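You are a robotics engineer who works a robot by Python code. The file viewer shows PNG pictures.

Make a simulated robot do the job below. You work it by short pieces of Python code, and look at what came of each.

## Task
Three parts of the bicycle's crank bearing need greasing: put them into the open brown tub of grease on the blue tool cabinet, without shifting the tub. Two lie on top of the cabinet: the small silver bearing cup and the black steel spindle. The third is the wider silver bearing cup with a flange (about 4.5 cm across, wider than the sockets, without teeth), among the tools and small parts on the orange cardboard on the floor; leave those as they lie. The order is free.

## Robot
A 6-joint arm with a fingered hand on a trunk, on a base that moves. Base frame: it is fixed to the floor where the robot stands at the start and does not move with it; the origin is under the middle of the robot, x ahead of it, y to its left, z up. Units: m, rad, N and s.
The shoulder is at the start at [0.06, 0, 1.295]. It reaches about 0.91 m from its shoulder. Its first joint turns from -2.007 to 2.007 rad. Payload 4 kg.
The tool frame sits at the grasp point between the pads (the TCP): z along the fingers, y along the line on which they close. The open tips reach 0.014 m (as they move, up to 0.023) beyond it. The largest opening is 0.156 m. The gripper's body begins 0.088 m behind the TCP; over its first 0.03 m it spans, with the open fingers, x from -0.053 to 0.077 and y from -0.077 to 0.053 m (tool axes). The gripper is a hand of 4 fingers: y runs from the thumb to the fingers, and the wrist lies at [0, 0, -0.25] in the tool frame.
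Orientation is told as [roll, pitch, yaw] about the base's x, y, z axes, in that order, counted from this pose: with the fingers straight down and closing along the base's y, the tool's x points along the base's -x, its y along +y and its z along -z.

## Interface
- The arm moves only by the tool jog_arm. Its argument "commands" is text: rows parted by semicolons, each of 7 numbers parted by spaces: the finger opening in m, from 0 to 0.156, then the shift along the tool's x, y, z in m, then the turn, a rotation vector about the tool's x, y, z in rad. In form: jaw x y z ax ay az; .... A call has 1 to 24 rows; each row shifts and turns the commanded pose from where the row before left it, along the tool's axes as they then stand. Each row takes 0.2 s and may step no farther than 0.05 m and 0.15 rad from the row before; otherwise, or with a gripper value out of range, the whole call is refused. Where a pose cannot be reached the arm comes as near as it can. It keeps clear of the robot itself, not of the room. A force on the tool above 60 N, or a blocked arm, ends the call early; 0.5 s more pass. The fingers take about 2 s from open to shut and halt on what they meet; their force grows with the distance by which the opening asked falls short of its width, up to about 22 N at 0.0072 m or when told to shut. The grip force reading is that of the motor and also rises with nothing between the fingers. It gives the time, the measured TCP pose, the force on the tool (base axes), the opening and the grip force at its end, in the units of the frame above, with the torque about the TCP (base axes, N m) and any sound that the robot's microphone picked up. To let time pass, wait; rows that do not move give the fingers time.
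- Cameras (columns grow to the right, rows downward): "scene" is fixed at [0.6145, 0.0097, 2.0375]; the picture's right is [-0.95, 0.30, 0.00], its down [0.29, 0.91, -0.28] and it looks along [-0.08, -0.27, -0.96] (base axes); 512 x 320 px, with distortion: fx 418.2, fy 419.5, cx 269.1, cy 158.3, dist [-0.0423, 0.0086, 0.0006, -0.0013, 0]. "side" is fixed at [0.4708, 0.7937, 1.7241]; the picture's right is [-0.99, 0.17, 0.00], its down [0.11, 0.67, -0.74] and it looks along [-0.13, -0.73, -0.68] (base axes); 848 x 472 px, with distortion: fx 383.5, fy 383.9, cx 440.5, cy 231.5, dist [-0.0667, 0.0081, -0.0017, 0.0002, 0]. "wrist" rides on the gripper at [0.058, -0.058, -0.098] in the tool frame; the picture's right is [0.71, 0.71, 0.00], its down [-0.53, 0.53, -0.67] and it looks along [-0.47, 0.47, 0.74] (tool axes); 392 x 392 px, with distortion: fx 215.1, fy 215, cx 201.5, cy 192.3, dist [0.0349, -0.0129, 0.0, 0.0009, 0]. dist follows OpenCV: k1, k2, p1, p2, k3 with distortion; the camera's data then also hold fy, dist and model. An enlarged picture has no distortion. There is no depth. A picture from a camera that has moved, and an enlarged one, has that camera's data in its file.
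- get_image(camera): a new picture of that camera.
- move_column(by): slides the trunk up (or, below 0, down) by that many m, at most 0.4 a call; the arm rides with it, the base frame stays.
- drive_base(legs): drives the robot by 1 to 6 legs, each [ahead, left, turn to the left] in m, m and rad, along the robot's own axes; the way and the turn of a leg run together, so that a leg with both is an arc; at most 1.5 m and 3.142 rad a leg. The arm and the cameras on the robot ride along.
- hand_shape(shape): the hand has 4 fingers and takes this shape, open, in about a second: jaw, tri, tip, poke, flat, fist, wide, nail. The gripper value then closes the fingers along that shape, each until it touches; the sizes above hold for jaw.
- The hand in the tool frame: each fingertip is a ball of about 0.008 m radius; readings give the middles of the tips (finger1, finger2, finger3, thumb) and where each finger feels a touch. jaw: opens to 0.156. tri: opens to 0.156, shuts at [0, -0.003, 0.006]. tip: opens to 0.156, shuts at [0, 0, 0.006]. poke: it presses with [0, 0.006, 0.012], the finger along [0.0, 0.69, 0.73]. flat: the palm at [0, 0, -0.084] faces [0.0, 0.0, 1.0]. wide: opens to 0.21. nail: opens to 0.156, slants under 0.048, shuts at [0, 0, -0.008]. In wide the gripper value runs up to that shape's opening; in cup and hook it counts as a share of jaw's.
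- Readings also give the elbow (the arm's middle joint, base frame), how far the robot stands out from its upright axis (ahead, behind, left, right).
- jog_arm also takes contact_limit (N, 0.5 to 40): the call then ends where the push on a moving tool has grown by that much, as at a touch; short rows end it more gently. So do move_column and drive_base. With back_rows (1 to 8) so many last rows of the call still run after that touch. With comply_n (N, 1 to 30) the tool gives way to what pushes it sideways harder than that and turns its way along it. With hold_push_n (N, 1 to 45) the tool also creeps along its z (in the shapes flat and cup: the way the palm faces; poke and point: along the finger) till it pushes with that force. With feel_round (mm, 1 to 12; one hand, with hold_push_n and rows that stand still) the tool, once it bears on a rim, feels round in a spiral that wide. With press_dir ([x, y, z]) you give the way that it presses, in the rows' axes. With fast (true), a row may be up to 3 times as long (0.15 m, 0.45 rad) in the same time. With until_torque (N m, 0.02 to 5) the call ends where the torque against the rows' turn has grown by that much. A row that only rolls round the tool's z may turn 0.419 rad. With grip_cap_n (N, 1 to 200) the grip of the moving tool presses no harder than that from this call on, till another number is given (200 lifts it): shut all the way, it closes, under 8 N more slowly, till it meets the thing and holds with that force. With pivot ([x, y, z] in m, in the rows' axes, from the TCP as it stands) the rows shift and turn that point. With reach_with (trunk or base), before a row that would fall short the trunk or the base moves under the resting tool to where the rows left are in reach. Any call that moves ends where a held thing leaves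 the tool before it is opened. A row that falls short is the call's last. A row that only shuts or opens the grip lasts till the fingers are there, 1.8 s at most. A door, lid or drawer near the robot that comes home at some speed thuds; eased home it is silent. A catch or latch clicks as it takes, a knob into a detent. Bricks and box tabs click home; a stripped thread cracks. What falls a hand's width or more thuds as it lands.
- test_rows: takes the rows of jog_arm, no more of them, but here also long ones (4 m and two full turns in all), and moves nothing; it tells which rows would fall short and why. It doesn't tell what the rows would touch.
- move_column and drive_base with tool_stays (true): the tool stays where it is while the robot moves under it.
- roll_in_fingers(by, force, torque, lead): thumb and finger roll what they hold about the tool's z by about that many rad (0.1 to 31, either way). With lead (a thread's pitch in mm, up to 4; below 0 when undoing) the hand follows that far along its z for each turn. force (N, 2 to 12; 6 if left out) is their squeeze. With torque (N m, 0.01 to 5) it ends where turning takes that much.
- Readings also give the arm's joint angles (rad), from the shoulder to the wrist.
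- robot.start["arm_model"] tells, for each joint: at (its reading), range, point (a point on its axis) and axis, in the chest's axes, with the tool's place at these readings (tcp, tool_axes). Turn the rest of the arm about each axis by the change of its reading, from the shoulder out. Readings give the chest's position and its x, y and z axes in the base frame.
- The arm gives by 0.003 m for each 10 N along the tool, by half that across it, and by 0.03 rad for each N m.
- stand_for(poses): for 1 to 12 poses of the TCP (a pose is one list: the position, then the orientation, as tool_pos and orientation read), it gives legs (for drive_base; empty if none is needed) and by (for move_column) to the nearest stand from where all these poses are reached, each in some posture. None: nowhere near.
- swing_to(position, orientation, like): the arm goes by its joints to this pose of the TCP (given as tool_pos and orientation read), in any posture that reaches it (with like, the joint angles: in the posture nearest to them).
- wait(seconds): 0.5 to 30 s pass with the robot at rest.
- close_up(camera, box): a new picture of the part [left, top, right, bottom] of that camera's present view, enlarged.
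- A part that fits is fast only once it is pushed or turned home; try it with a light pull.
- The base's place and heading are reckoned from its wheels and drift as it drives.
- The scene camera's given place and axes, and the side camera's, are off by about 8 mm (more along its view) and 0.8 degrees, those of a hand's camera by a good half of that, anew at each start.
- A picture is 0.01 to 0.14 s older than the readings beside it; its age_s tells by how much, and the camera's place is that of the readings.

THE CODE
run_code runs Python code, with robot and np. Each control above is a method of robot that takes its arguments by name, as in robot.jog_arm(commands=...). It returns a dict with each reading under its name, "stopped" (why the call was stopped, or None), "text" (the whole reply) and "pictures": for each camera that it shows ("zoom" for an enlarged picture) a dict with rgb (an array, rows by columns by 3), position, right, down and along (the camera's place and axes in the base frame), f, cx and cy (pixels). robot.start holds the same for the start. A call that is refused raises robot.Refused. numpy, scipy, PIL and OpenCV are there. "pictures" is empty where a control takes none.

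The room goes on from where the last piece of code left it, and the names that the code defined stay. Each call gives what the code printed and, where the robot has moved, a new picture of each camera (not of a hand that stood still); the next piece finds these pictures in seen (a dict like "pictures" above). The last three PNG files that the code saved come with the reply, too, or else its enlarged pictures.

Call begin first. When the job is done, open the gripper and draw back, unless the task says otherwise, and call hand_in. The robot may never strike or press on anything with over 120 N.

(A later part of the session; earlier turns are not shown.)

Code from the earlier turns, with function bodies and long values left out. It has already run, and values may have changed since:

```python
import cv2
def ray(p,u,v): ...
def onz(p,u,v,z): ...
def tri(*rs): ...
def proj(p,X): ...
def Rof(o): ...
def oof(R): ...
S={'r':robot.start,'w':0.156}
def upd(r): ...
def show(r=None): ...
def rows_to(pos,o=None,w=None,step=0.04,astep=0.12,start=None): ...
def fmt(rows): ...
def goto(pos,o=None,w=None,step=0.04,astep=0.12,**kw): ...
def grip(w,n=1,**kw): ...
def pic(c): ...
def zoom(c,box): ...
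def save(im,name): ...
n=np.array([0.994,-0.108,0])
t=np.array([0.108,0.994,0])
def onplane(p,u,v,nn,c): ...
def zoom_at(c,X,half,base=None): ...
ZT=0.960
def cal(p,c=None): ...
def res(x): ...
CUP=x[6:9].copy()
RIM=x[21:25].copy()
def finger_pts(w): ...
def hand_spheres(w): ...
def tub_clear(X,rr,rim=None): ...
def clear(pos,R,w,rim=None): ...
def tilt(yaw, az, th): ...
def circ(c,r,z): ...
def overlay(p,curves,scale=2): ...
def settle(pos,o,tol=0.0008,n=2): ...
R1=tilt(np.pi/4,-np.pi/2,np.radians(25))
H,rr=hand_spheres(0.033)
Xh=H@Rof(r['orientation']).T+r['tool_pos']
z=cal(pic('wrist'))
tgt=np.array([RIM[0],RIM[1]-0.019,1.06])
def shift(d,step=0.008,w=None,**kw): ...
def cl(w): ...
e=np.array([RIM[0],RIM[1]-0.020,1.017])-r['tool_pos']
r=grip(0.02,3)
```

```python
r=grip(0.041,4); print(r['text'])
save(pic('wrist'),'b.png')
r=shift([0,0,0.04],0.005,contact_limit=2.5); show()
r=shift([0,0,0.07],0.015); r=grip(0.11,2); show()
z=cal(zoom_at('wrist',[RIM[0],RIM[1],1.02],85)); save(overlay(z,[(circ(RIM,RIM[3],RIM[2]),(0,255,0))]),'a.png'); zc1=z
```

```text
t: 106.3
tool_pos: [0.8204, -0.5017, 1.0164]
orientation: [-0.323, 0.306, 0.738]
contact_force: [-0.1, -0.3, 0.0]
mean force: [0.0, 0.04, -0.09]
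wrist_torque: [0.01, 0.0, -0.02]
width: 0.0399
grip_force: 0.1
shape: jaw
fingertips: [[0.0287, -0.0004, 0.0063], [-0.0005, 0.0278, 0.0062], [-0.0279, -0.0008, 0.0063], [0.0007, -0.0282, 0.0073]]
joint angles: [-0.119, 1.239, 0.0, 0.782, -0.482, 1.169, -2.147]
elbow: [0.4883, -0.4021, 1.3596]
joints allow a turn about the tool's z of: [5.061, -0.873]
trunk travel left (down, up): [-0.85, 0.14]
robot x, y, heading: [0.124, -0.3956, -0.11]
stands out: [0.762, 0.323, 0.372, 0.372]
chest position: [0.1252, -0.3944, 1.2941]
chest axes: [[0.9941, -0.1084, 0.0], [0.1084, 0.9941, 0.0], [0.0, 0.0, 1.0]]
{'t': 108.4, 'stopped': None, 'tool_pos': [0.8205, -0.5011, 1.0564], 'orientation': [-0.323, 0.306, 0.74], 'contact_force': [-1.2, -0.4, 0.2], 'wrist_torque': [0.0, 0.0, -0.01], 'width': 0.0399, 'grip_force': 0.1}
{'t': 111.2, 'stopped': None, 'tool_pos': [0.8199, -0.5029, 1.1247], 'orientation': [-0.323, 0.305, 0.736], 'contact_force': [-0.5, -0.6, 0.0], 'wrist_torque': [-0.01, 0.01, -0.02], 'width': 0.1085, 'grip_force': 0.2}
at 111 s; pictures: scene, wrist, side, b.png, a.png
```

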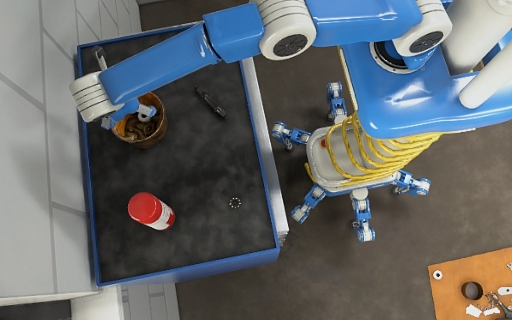

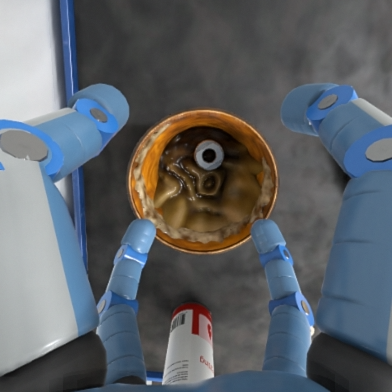

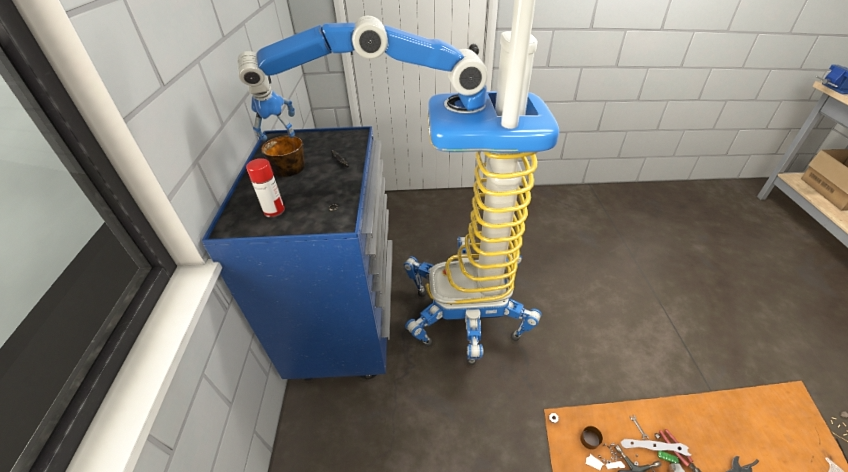

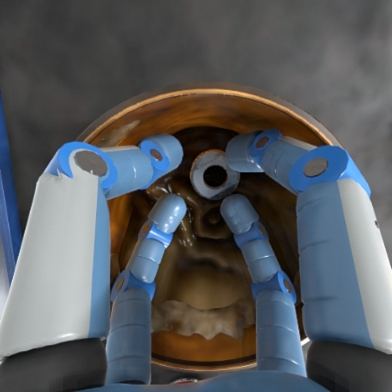

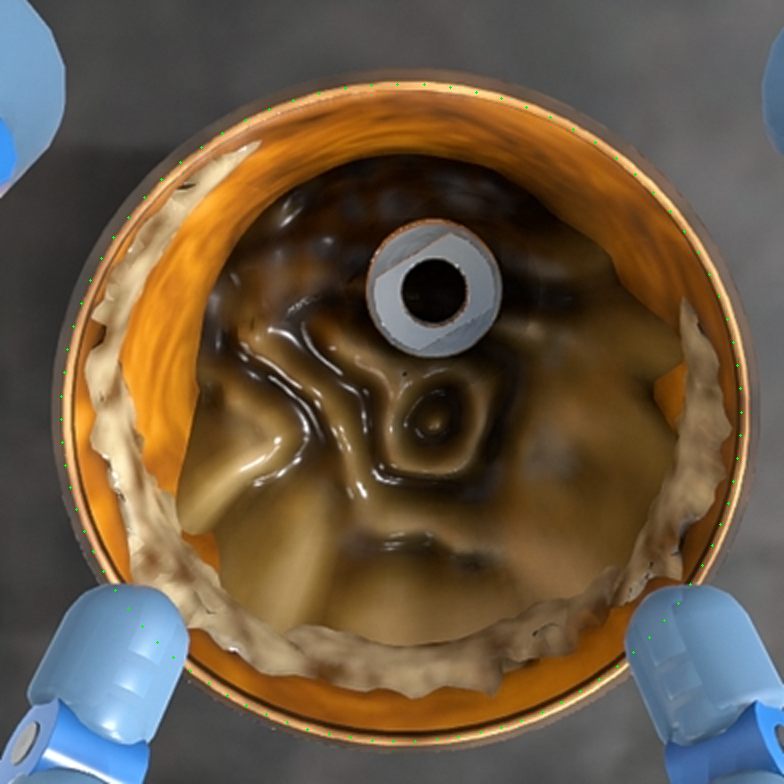

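```python
r=goto([0.78,-0.49,1.20],[0,0,0.3],w=0.156); grip(0.156,1)
z=cal(zoom_at('wrist',[RIM[0],RIM[1],1.0],70)); save(z,'a.png'); zc2=z
ref_scene=zoom('scene',[95,70,245,165]); ref_side=zoom('side',[240,120,380,225])
r=goto([0.62,-0.45,1.27],[0,0,-0.9]); show()
r=upd(robot.drive_base(legs=[[-0.2,0,0]])); print(r['stopped'],r['robot x, y, heading'])
r=upd(robot.drive_base(legs=[[0,0,1.76]])); print(r['text'])
```

```text
{'t': 116.2, 'stopped': None, 'tool_pos': [0.6176, -0.4531, 1.2722], 'orientation': [0.0, 0.005, -0.909], 'contact_force': [0.7, 0.0, 0.7], 'wrist_torque': [-0.01, 0.01, -0.01], 'width': 0.1556, 'grip_force': 0.1}
None [-0.0782, -0.3732, -0.102]
t: 131.6
tool_pos: [-0.1272, 0.1227, 1.2704]
orientation: [0.0, 0.003, 0.882]
contact_force: [-0.1, -0.6, -0.4]
wrist_torque: [-0.01, 0.02, -0.02]
width: 0.1556
grip_force: 0.1
shape: jaw
fingertips: [[0.0858, 0.0003, 0.0061], [0.0, 0.0864, 0.006], [-0.0859, -0.0003, 0.0056], [-0.0007, -0.0859, 0.0064]]
joint angles: [0.01, 0.188, 0.0, 1.693, 0.003, 1.264, -0.785]
elbow: [-0.0931, -0.2184, 1.5947]
trunk travel left (down, up): [-0.85, 0.14]
robot x, y, heading: [-0.0749, -0.3721, 1.68]
stands out: [0.571, 0.332, 0.373, 0.372]
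chest position: [-0.078, -0.3719, 1.2949]
chest axes: [[-0.1072, 0.9942, -0.0002], [-0.9942, -0.1072, -0.0003], [-0.0003, 0.0001, 1.0]]
at 132 s; pictures: scene, wrist, side, a.png
```

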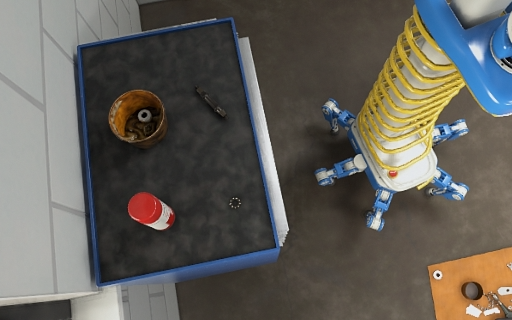

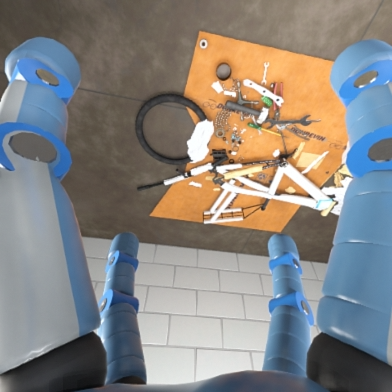

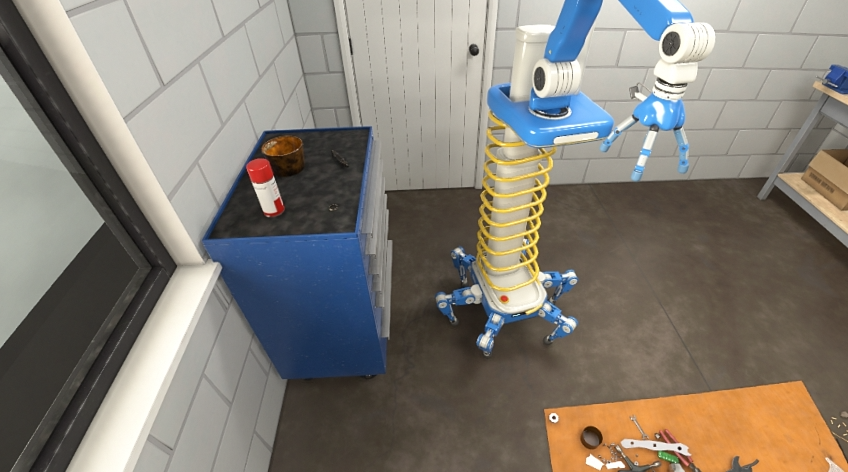

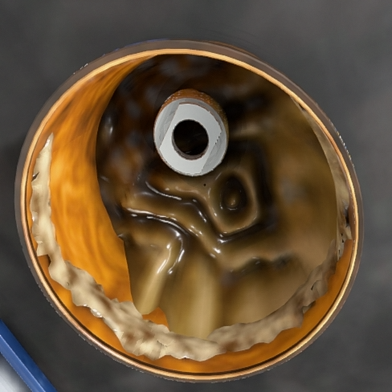

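```python
print('small cup in tub',tri(ray(zc1,434/2,291/2),ray(zc2,190,138)))
r=upd(robot.move_column(by=-0.4)); print(r['stopped'],r['tool_pos'])
r=upd(robot.move_column(by=-0.3)); print(r['stopped'],r['tool_pos'],r['trunk travel left (down, up)'])
r=goto([-0.16,0.25,0.55],[0,0,1.1]); grip(0.156,2); show()
p=pic('wrist')
ims=[zoom('wrist',b_)['rgb'] for b_ in ([90,0,220,130],[190,0,320,130],[90,110,220,240],[190,110,320,240])]
im=np.vstack([np.hstack(ims[:2]),np.hstack(ims[2:])]); save(cv2.resize(im,None,fx=1.5,fy=1.5,interpolation=cv2.INTER_CUBIC),'a.png')
```

```text
small cup in tub (array([ 0.8122, -0.5052,  0.9898]), [0.00021310080221625428, 0.00021310080221617584])
None [-0.1276, 0.1226, 0.8717]
None [-0.1276, 0.1226, 0.5716] [-0.15, 0.84]
{'t': 142.6, 'stopped': None, 'tool_pos': [-0.1624, 0.2492, 0.5503], 'orientation': [-0.001, 0.002, 1.099], 'contact_force': [-0.1, -0.3, 0.1], 'wrist_torque': [-0.03, -0.01, 0.03], 'width': 0.1556, 'grip_force': 0.0}
at 143 s; pictures: scene, wrist, side, a.png
```

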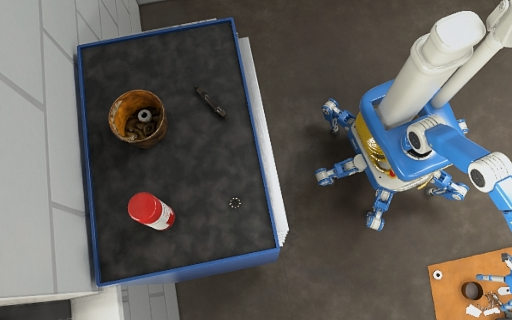

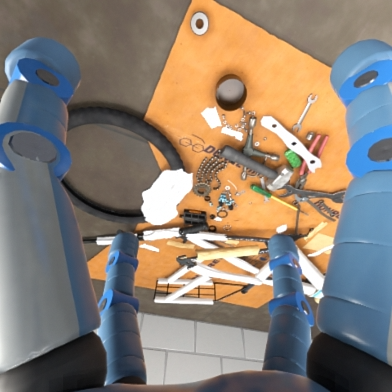

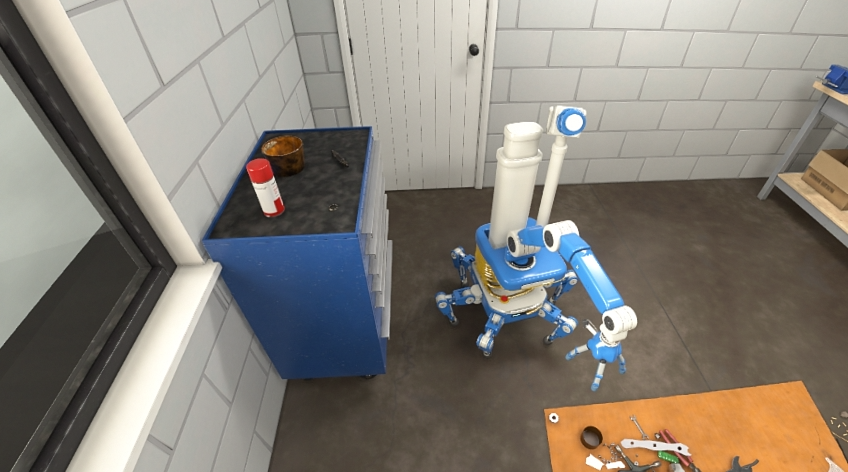

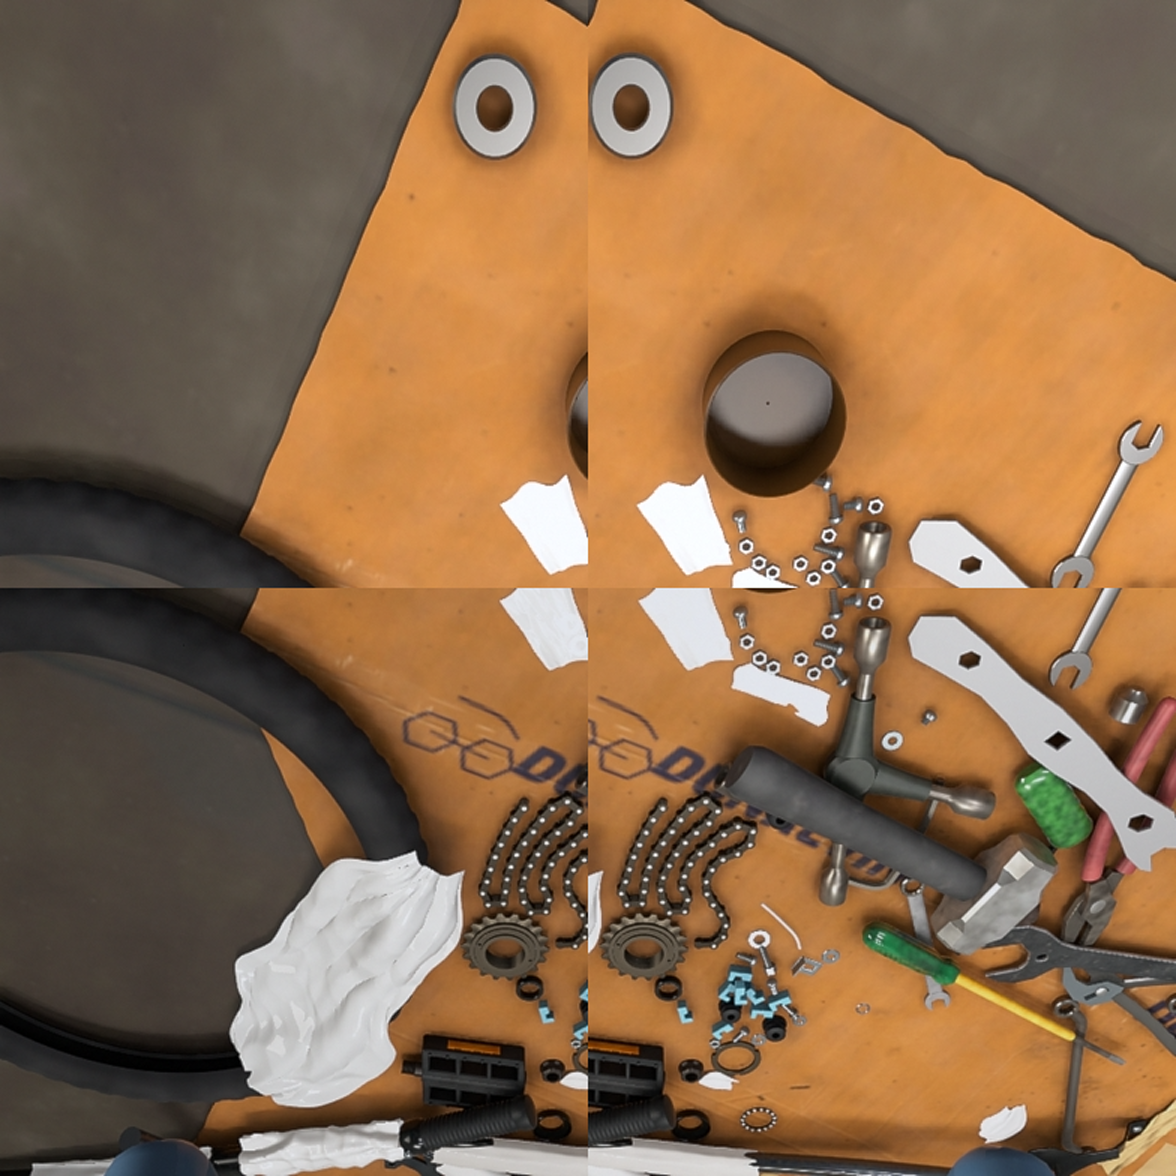

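```python
FL=onz(cal(p),199,22,0.02); print(FL)
r=goto([FL[0],FL[1],0.40],[0,0,1.1])
r=upd(robot.move_column(by=-0.12)); print(r['stopped'],r['tool_pos'],r['trunk travel left (down, up)'])
print(robot.test_rows(commands=fmt(rows_to([FL[0],FL[1],0.018],[0,0,1.1],step=0.1)))['text'])
fv=[]
for P,o in [([FL[0],FL[1],0.11],[0,0,1.6]),([FL[0],FL[1],0.11],[0,0,0.0]),([FL[0],FL[1],0.11],[0,0,-1.5])]:
    goto(P,o,step=0.03); r=grip(0.156,3); show()
    p=pic('wrist'); z=cal(zoom_at('wrist',FL,48,cal(p))); fv.append(z)
save(np.hstack([v['rgb'] for v in fv]),'a.png')
save(zoom_at('side',FL+[0,0,0.05],45),'b.png')
```

```text
[-0.1412  0.2132  0.02  ]
None [-0.1389, 0.2153, 0.2798] [-0.03, 0.96]
every row is in reach
fingertips at the last pose, as now bent (base frame): [[-0.179, 0.138, 0.011], [-0.217, 0.253, 0.011], [-0.101, 0.291, 0.012], [-0.064, 0.175, 0.011]]
{'t': 148.2, 'stopped': None, 'tool_pos': [-0.1392, 0.2147, 0.1123], 'orientation': [-0.004, -0.001, 1.599], 'contact_force': [-0.5, 0.5, -0.5], 'wrist_torque': [0.01, 0.0, 0.0], 'width': 0.1556, 'grip_force': 0.0}
{'t': 152.0, 'stopped': None, 'tool_pos': [-0.144, 0.2125, 0.1066], 'orientation': [0.0, 0.0, 0.008], 'contact_force': [0.2, 0.7, 0.4], 'wrist_torque': [0.02, 0.02, 0.02], 'width': 0.1556, 'grip_force': 0.0}
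{'t': 155.6, 'stopped': None, 'tool_pos': [-0.1399, 0.2142, 0.1112], 'orientation': [-0.005, 0.001, -1.506], 'contact_force': [0.2, 0.6, -0.2], 'wrist_torque': [0.02, 0.01, -0.02], 'width': 0.1556, 'grip_force': 0.1}
at 156 s; pictures: scene, wrist, side, a.png, b.png
```

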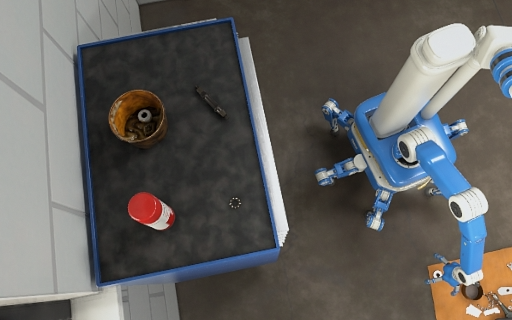

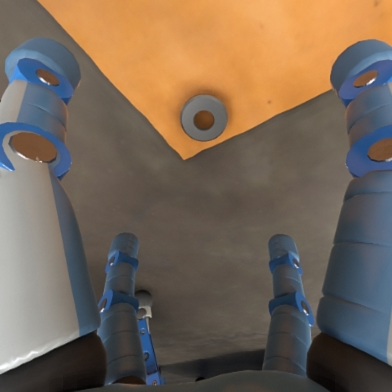

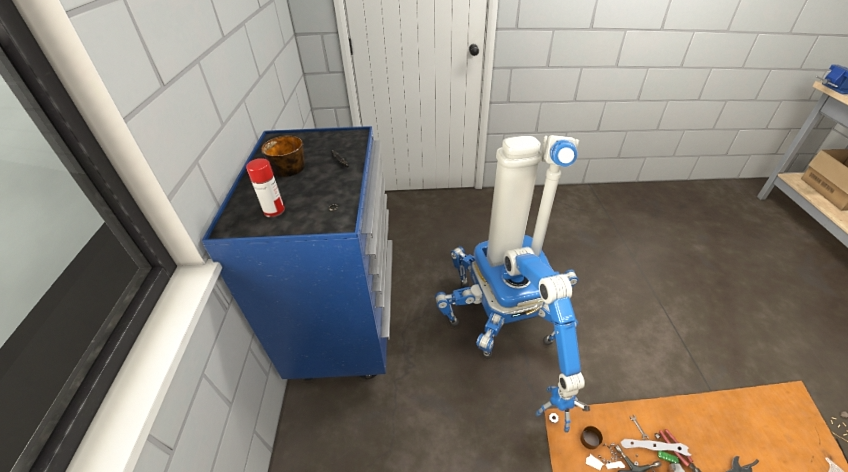

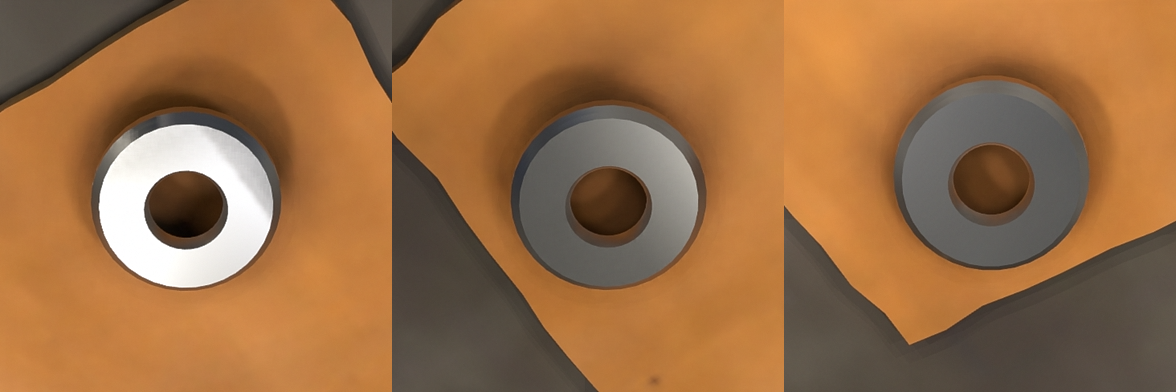

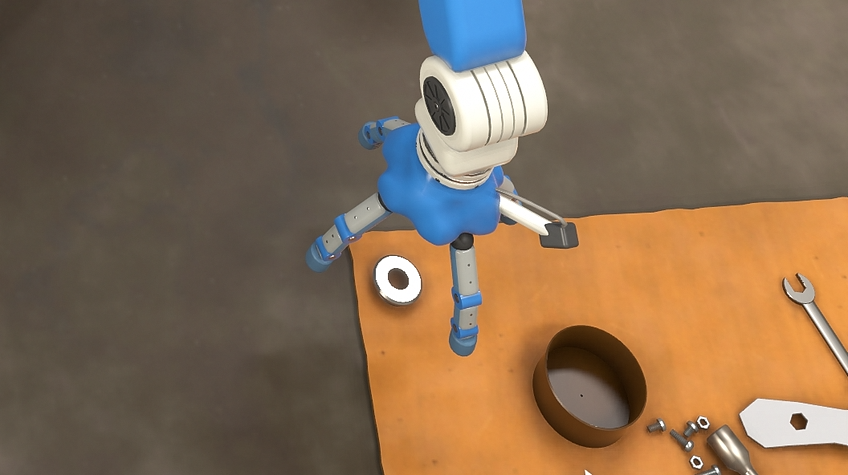

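```python
FL,e=tri(ray(fv[0],186,209.5),ray(fv[1],608.5-392,207),ray(fv[2],991-784,184.5)); print(FL,e)
for z,(a_,b_) in zip(fv,[((91,198),(281,198)),((511-392,198),(706-392,195)),((894-784,176),(1089-784,172))]):
    print(np.linalg.norm(onz(z,*a_,FL[2]-0.002)-onz(z,*b_,FL[2]-0.002)))
print('card corner',onz(fv[2],909-784,344,0.004))
goto([FL[0],FL[1]-0.03,0.11],[0,0,-0.3],step=0.03)
goto([FL[0],FL[1]-0.07,0.07],[0,0,0.785],step=0.03,w=0.156); grip(0.156,2); show()
z=cal(zoom_at('wrist',FL,40)); save(overlay(z,[(circ(FL,0.0225,FL[2]-0.002),(0,255,0)),(circ(FL,0.0174,0.004),(255,0,0))]),'a.png'); fv.append(z)
```

```text
[-0.1421  0.2171  0.021 ] [0.0006546753153790973, 0.0007641588956216688, 0.00018754672304035951]
0.042773202488385745
0.04289904295576606
0.04286609943588881
card corner [-0.1167  0.166   0.004 ]
{'t': 161.2, 'stopped': None, 'tool_pos': [-0.1435, 0.1473, 0.0675], 'orientation': [0.002, -0.001, 0.785], 'contact_force': [0.5, 0.5, 0.5], 'wrist_torque': [0.0, -0.03, 0.04], 'width': 0.1556, 'grip_force': 0.0}
at 161 s; pictures: scene, wrist, side, a.png
```

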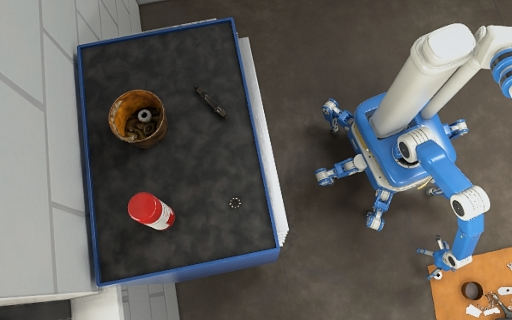

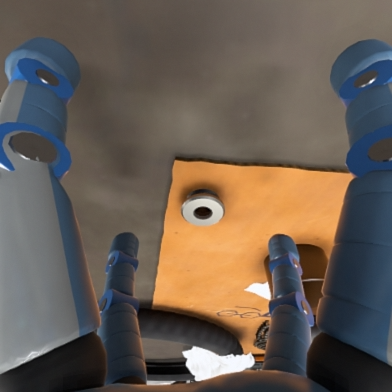

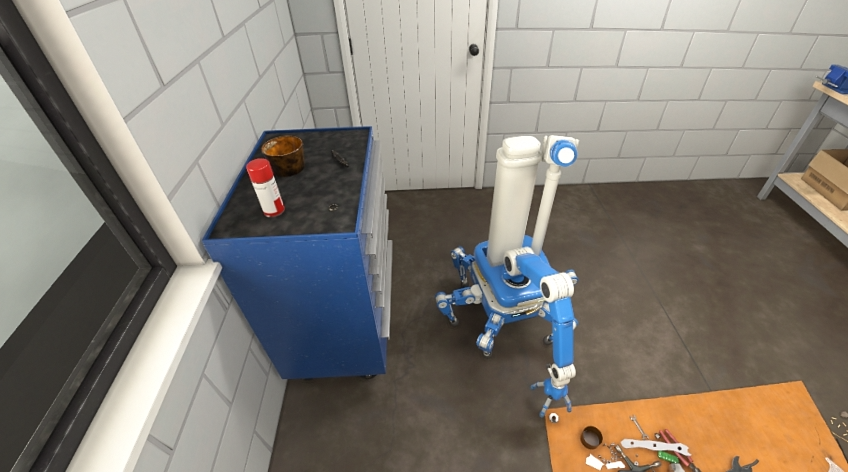

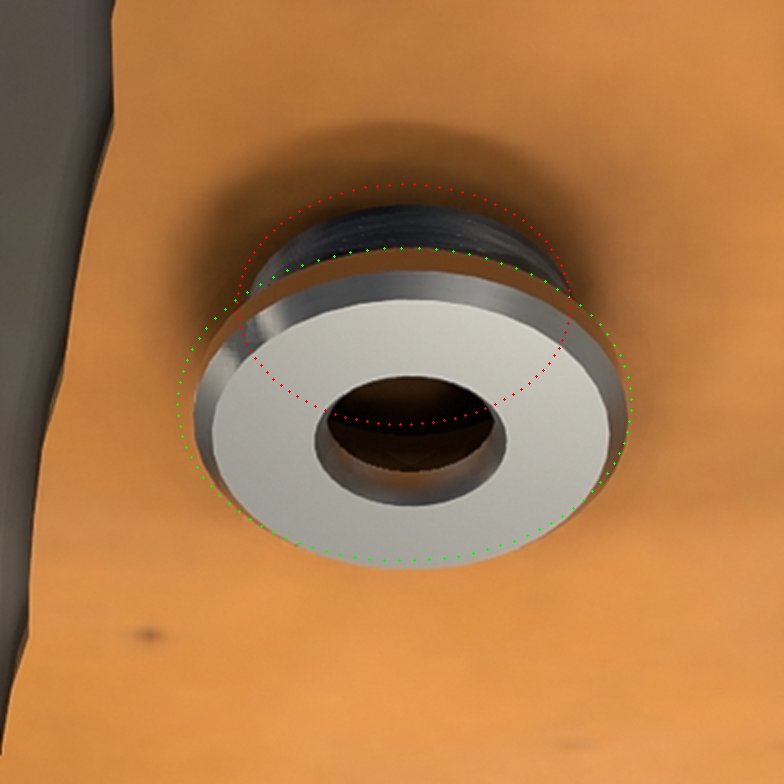

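```python
o=[0,0,0.785]
goto([FL[0]+0.0003,FL[1],0.065],o,w=0.066,step=0.02); grip(0.066,2); show()
e=np.array([FL[0]+0.0003,FL[1],0.04])-S['r']['tool_pos']; e[:2]*=0.7
shift(e); grip(0.066,2); show()
e=np.array([FL[0]+0.0003,FL[1],0.0225])-S['r']['tool_pos']; e[:2]*=0.7
shift(e,0.004,contact_limit=3); r=grip(0.066,3); print(r['text'])
z=cal(zoom_at('wrist',FL,90)); save(overlay(z,[(circ(FL,0.0215,FL[2]-0.002),(0,255,0))]),'a.png')
```

```text
{'t': 163.4, 'stopped': None, 'tool_pos': [-0.1402, 0.216, 0.0659], 'orientation': [0.002, -0.001, 0.785], 'contact_force': [-0.6, 0.0, 0.0], 'wrist_torque': [0.0, 0.0, 0.03], 'width': 0.0646, 'grip_force': 0.1}
{'t': 165.1, 'stopped': None, 'tool_pos': [-0.1423, 0.2168, 0.0403], 'orientation': [0.002, -0.001, 0.785], 'contact_force': [0.0, -0.8, 0.3], 'wrist_torque': [0.01, -0.02, 0.04], 'width': 0.0664, 'grip_force': 0.0}
t: 167.2
tool_pos: [-0.1409, 0.2184, 0.0231]
orientation: [0.002, -0.001, 0.785]
contact_force: [-0.1, -0.1, 0.3]
mean force: [-0.05, 0.24, 0.1]
wrist_torque: [0.01, 0.01, 0.01]
width: 0.0664
grip_force: 0.0
shape: jaw
fingertips: [[0.0408, 0.0005, 0.0068], [-0.0009, 0.0404, 0.006], [-0.0414, 0.0001, 0.0063], [0.0009, -0.0409, 0.0054]]
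joint angles: [0.0, 1.244, 0.0, 1.297, 0.002, 0.602, -0.677]
elbow: [-0.1176, -0.0052, 0.5371]
joints allow a turn about the tool's z of: [3.665, -2.269]
trunk travel left (down, up): [-0.03, 0.96]
robot x, y, heading: [-0.0749, -0.3721, 1.68]
stands out: [0.659, 0.332, 0.373, 0.372]
chest position: [-0.0785, -0.3718, 0.4745]
chest axes: [[-0.1072, 0.9942, 0.0], [-0.9942, -0.1072, 0.0], [0.0, 0.0, 1.0]]
at 167 s; pictures: scene, wrist, side, a.png
```

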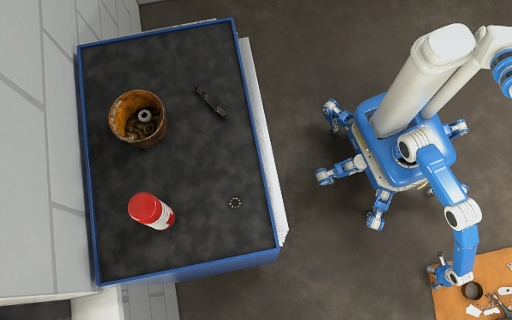

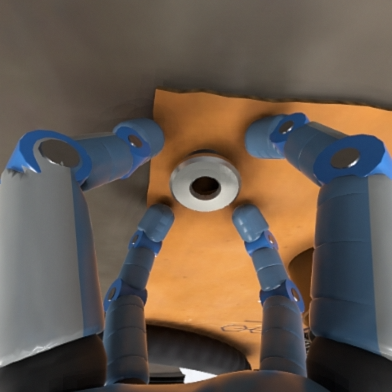

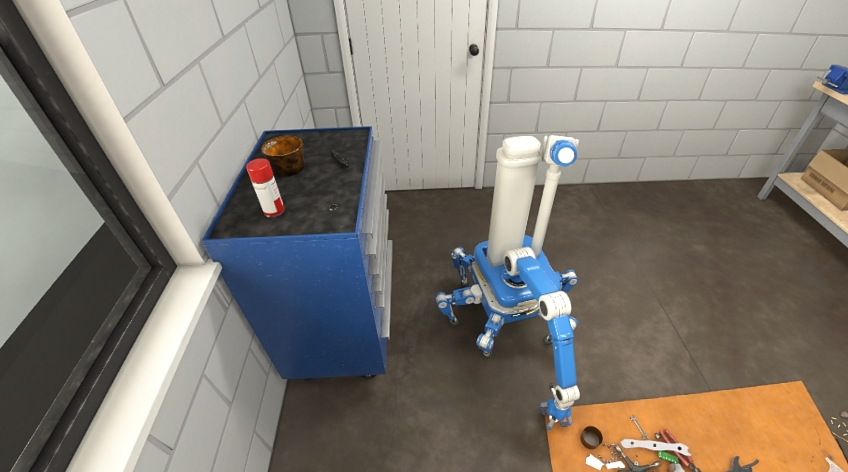

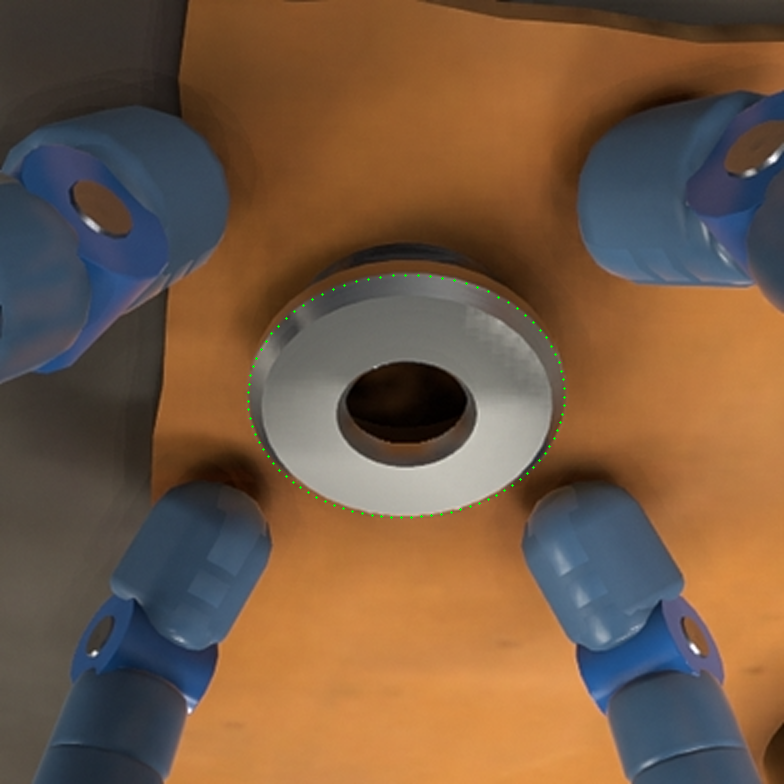

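```python
shift([-0.0007,-0.0008,-0.0008]); r=grip(0.052,2); show()
r=grip(0.03,4,grip_cap_n=13); print(r['text'])
r=shift([0,0,0.03],0.006); r=grip(0.03,3); print(r['text'])
save(zoom_at('side',r['tool_pos'],30),'a.png')
save(zoom('wrist',[130,110,280,260]),'b.png')
```

```text
{'t': 169.2, 'stopped': None, 'tool_pos': [-0.1434, 0.2179, 0.021], 'orientation': [0.002, -0.001, 0.785], 'contact_force': [0.6, -0.4, 1.5], 'wrist_torque': [-0.01, -0.05, 0.02], 'width': 0.0516, 'grip_force': 0.1}
t: 170.6
tool_pos: [-0.1443, 0.2167, 0.0208]
orientation: [0.002, -0.001, 0.785]
contact_force: [0.2, 0.2, 0.2]
mean force: [0.04, -0.17, 0.45]
wrist_torque: [0.02, -0.01, 0.03]
width: 0.0362
grip_force: 12.6
shape: jaw
fingertips: [[0.0219, -0.0001, 0.0038], [0.0004, 0.0225, 0.0042], [-0.0225, 0.0006, 0.0035], [0.0004, -0.0213, 0.0054]]
touch: [[0.0172, -0.0002, 0.0041], [0.0002, 0.0168, 0.0032], [-0.0169, 0.0006, 0.0037], [-0.0001, -0.0178, 0.0027]]
joint angles: [-0.002, 1.246, 0.0, 1.297, 0.002, 0.599, -0.674]
elbow: [-0.1185, -0.0086, 0.5404]
joints allow a turn about the tool's z of: [3.665, -2.269]
trunk travel left (down, up): [-0.03, 0.96]
robot x, y, heading: [-0.0749, -0.3721, 1.68]
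stands out: [0.65, 0.332, 0.373, 0.372]
chest position: [-0.0785, -0.3718, 0.4745]
chest axes: [[-0.1072, 0.9942, 0.0], [-0.9942, -0.1072, 0.0], [0.0, 0.0, 1.0]]
t: 172.7
tool_pos: [-0.142, 0.2172, 0.0516]
orientation: [0.002, -0.001, 0.785]
contact_force: [-0.2, 0.4, -1.2]
mean force: [0.22, 0.0, -0.78]
wrist_torque: [-0.02, 0.02, 0.01]
width: 0.0359
grip_force: 12.9
shape: jaw
fingertips: [[0.0217, 0.0004, 0.0036], [0.0005, 0.0215, 0.0035], [-0.0223, 0.0004, 0.0047], [0.0004, -0.0213, 0.0054]]
touch: [[0.017, -0.0005, 0.0044], [0.0004, 0.0177, 0.004], [-0.0171, 0.0002, 0.004], [-0.0012, -0.0186, 0.003]]
joint angles: [0.0, 1.164, 0.0, 1.356, 0.002, 0.621, -0.675]
elbow: [-0.1171, -0.0149, 0.5642]
joints allow a turn about the tool's z of: [3.665, -2.269]
trunk travel left (down, up): [-0.03, 0.96]
robot x, y, heading: [-0.0749, -0.3721, 1.68]
stands out: [0.65, 0.332, 0.373, 0.372]
chest position: [-0.0785, -0.3718, 0.4745]
chest axes: [[-0.1072, 0.9942, 0.0], [-0.9942, -0.1072, 0.0], [0.0, 0.0, 1.0]]
at 173 s; pictures: scene, wrist, side, a.png, b.png
```

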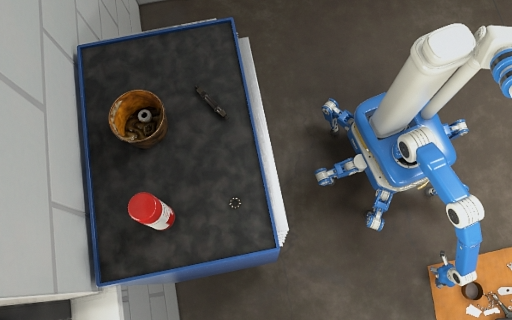

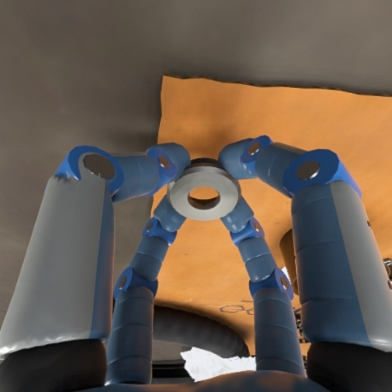

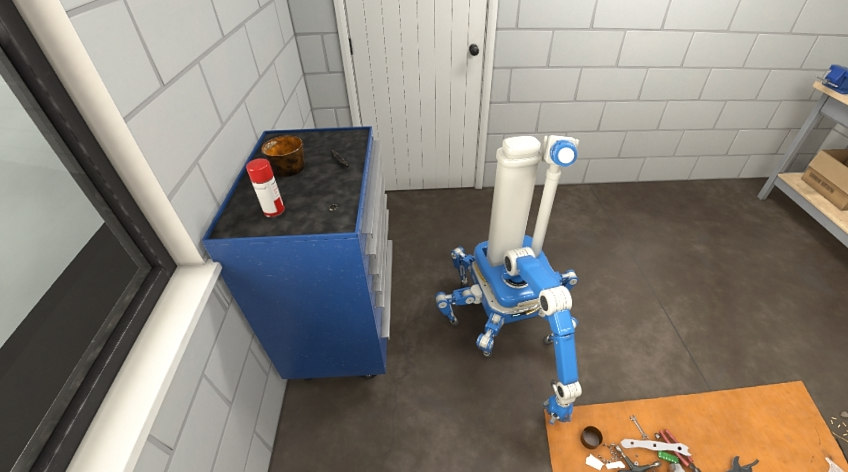

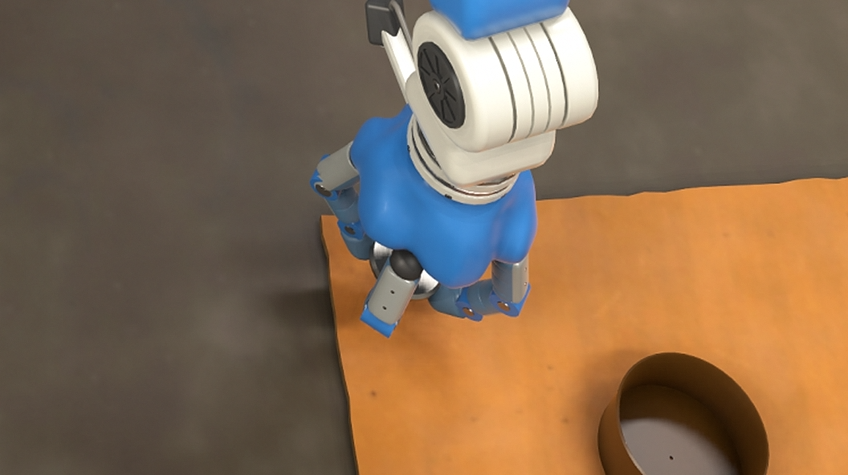

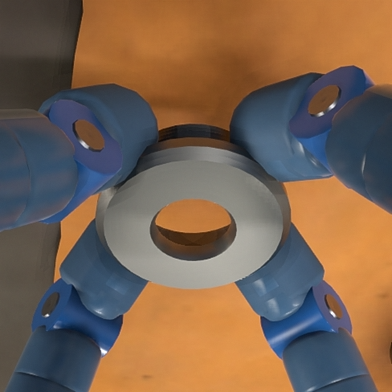

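```python
r=goto([FL[0],FL[1]-0.01,0.20],None,step=0.025)
r=goto([-0.13,0.12,0.42],[0,0,0.3],step=0.03); show()
save(zoom('side',[520,380,680,472]),'a.png')
for b_ in (0.4,0.4,0.02):
    r=upd(robot.move_column(by=b_)); print(r['stopped'],r['tool_pos'],r['width'],r['trunk travel left (down, up)'])
r=upd(robot.drive_base(legs=[[0,0,-0.108-r['robot x, y, heading'][2]]])); print(r['text'])
```

```text
{'t': 176.4, 'stopped': None, 'tool_pos': [-0.1342, 0.12, 0.4205], 'orientation': [-0.006, -0.002, 0.294], 'contact_force': [-0.2, 0.1, -0.8], 'wrist_torque': [0.0, -0.02, 0.01], 'width': 0.0359, 'grip_force': 12.8}
None [-0.1322, 0.1205, 0.821] 0.0359 [-0.43, 0.56]
None [-0.1328, 0.121, 1.2215] 0.0359 [-0.83, 0.16]
None [-0.1326, 0.1224, 1.2409] 0.0359 [-0.85, 0.14]
t: 199.8
tool_pos: [0.4135, -0.4279, 1.2412]
orientation: [-0.006, -0.003, -1.5]
contact_force: [0.6, 1.1, -0.7]
wrist_torque: [-0.02, -0.04, -0.01]
width: 0.0359
grip_force: 13.0
shape: jaw
fingertips: [[0.022, 0.0006, 0.0047], [0.0005, 0.0215, 0.0035], [-0.0226, 0.0003, 0.005], [0.0001, -0.0214, 0.004]]
touch: [[0.0172, 0.0006, 0.0044], [0.0011, 0.0165, 0.0038], [-0.017, 0.0001, 0.0048], [0.0001, -0.017, 0.0029]]
joint angles: [-0.005, 0.206, 0.0, 1.751, -0.005, 1.19, -0.18]
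elbow: [0.0809, -0.393, 1.591]
trunk travel left (down, up): [-0.848, 0.142]
robot x, y, heading: [-0.0774, -0.3726, -0.114]
stands out: [0.562, 0.322, 0.37, 0.372]
chest position: [-0.079, -0.3738, 1.2929]
chest axes: [[0.9933, -0.1158, 0.0002], [0.1158, 0.9933, 0.0007], [-0.0003, -0.0006, 1.0]]
at 200 s; pictures: scene, wrist, side, a.png
```

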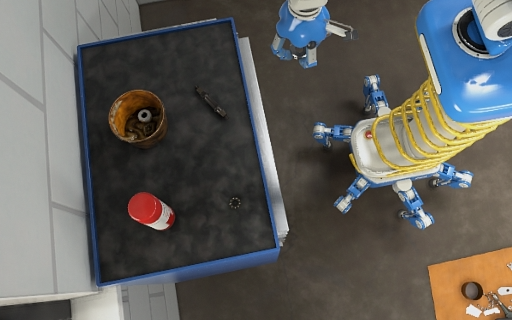

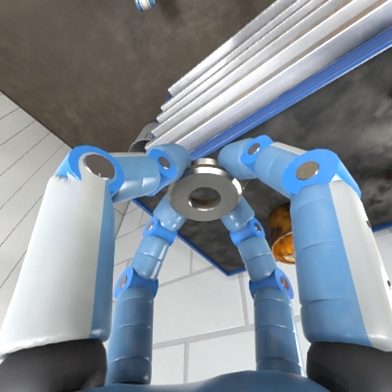

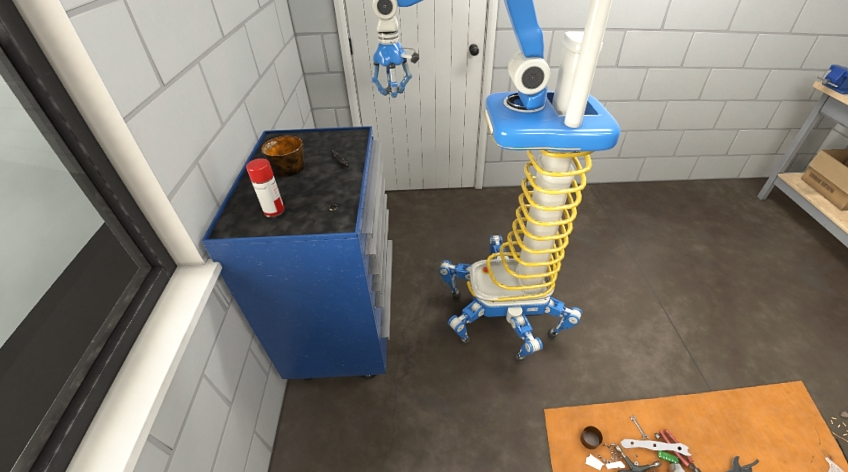

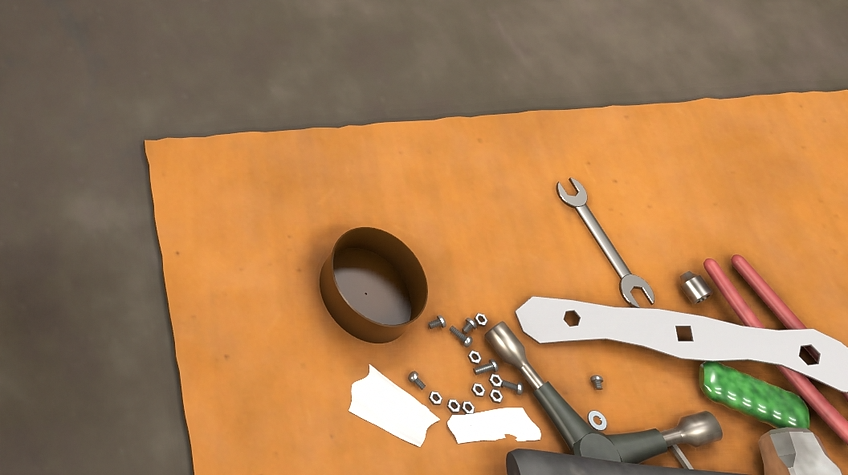

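```python
r=upd(robot.drive_base(legs=[[0.10,-0.035,0.0],[0.098,0,0]])); print(r['stopped'],r['robot x, y, heading'],r['width'])
save(zoom('side',[320,200,620,400]),'b.png')
c_=np.array(r['robot x, y, heading']); print(n[:2]@c_[:2],t[:2]@c_[:2])
AZ=np.radians(70)
R2=tilt(np.radians(-155),AZ,np.radians(25))
u2=np.array([np.cos(AZ),np.sin(AZ),0])
tgt=np.array([RIM[0],RIM[1],1.14])+0.02*u2
print(robot.test_rows(commands=fmt(rows_to(tgt,R2,step=0.1,astep=0.3)+rows_to(tgt-[0,0,0.125],R2,step=0.1,start=(tgt,R2))))['text'])
```

```text
None [0.1202, -0.4354, -0.117] 0.0352
0.16650199999999998 -0.419806
every row is in reach
fingertips at the last pose, as now bent (base frame): [[0.849, -0.455, 1.016], [0.84, -0.482, 1.003], [0.81, -0.471, 1.003], [0.82, -0.444, 1.017]]
at 204 s; pictures: scene, wrist, side, b.png
```

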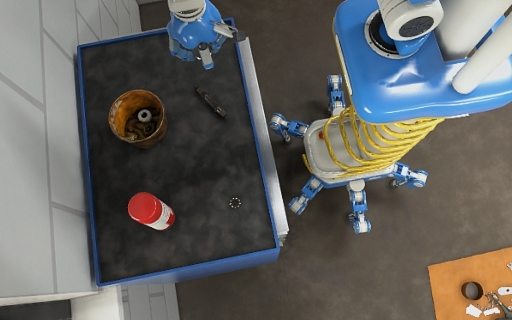

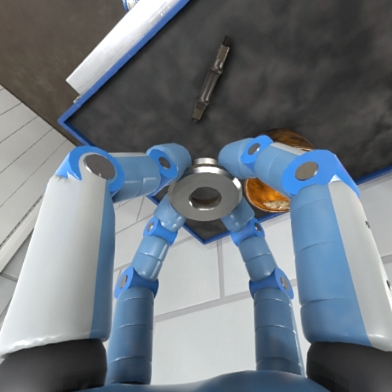

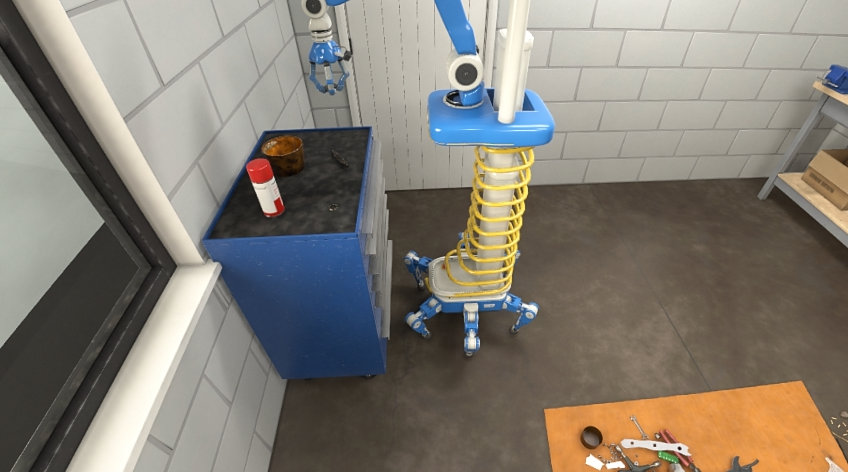

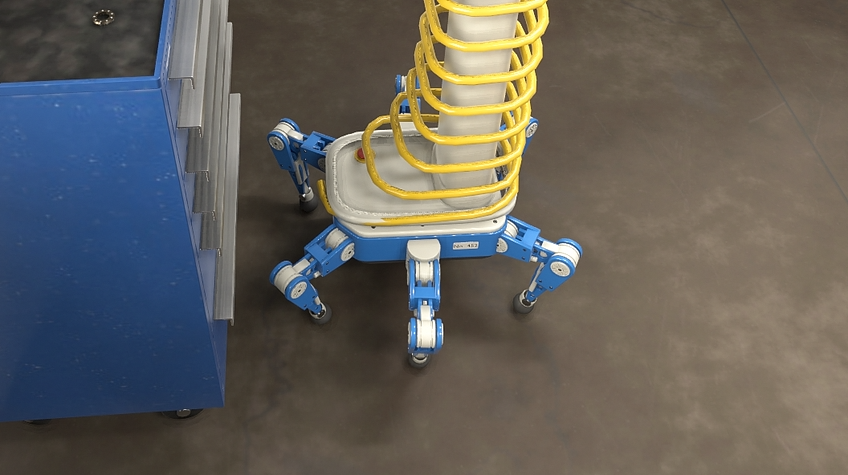

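```python
r=goto([0.76,-0.49,1.18],[0,0,np.radians(-155)],step=0.03,astep=0.1); grip(0.03,2)
za=cal(pic('wrist'))
r=goto(tgt-[0,0,0.02],R2,step=0.02,astep=0.08); r=grip(0.03,3); show()
zb=cal(zoom_at('wrist',RIM[:3],95))
save(overlay(zb,[(circ(RIM,RIM[3],RIM[2]),(0,255,0))]),'a.png')
```

```text
{'t': 211.0, 'stopped': None, 'tool_pos': [0.8297, -0.463, 1.1162], 'orientation': [-0.322, 0.301, -2.755], 'contact_force': [0.2, -0.2, -0.1], 'wrist_torque': [-0.01, -0.01, 0.0], 'width': 0.0343, 'grip_force': 13.6}
at 211 s; pictures: scene, wrist, side, a.png
```

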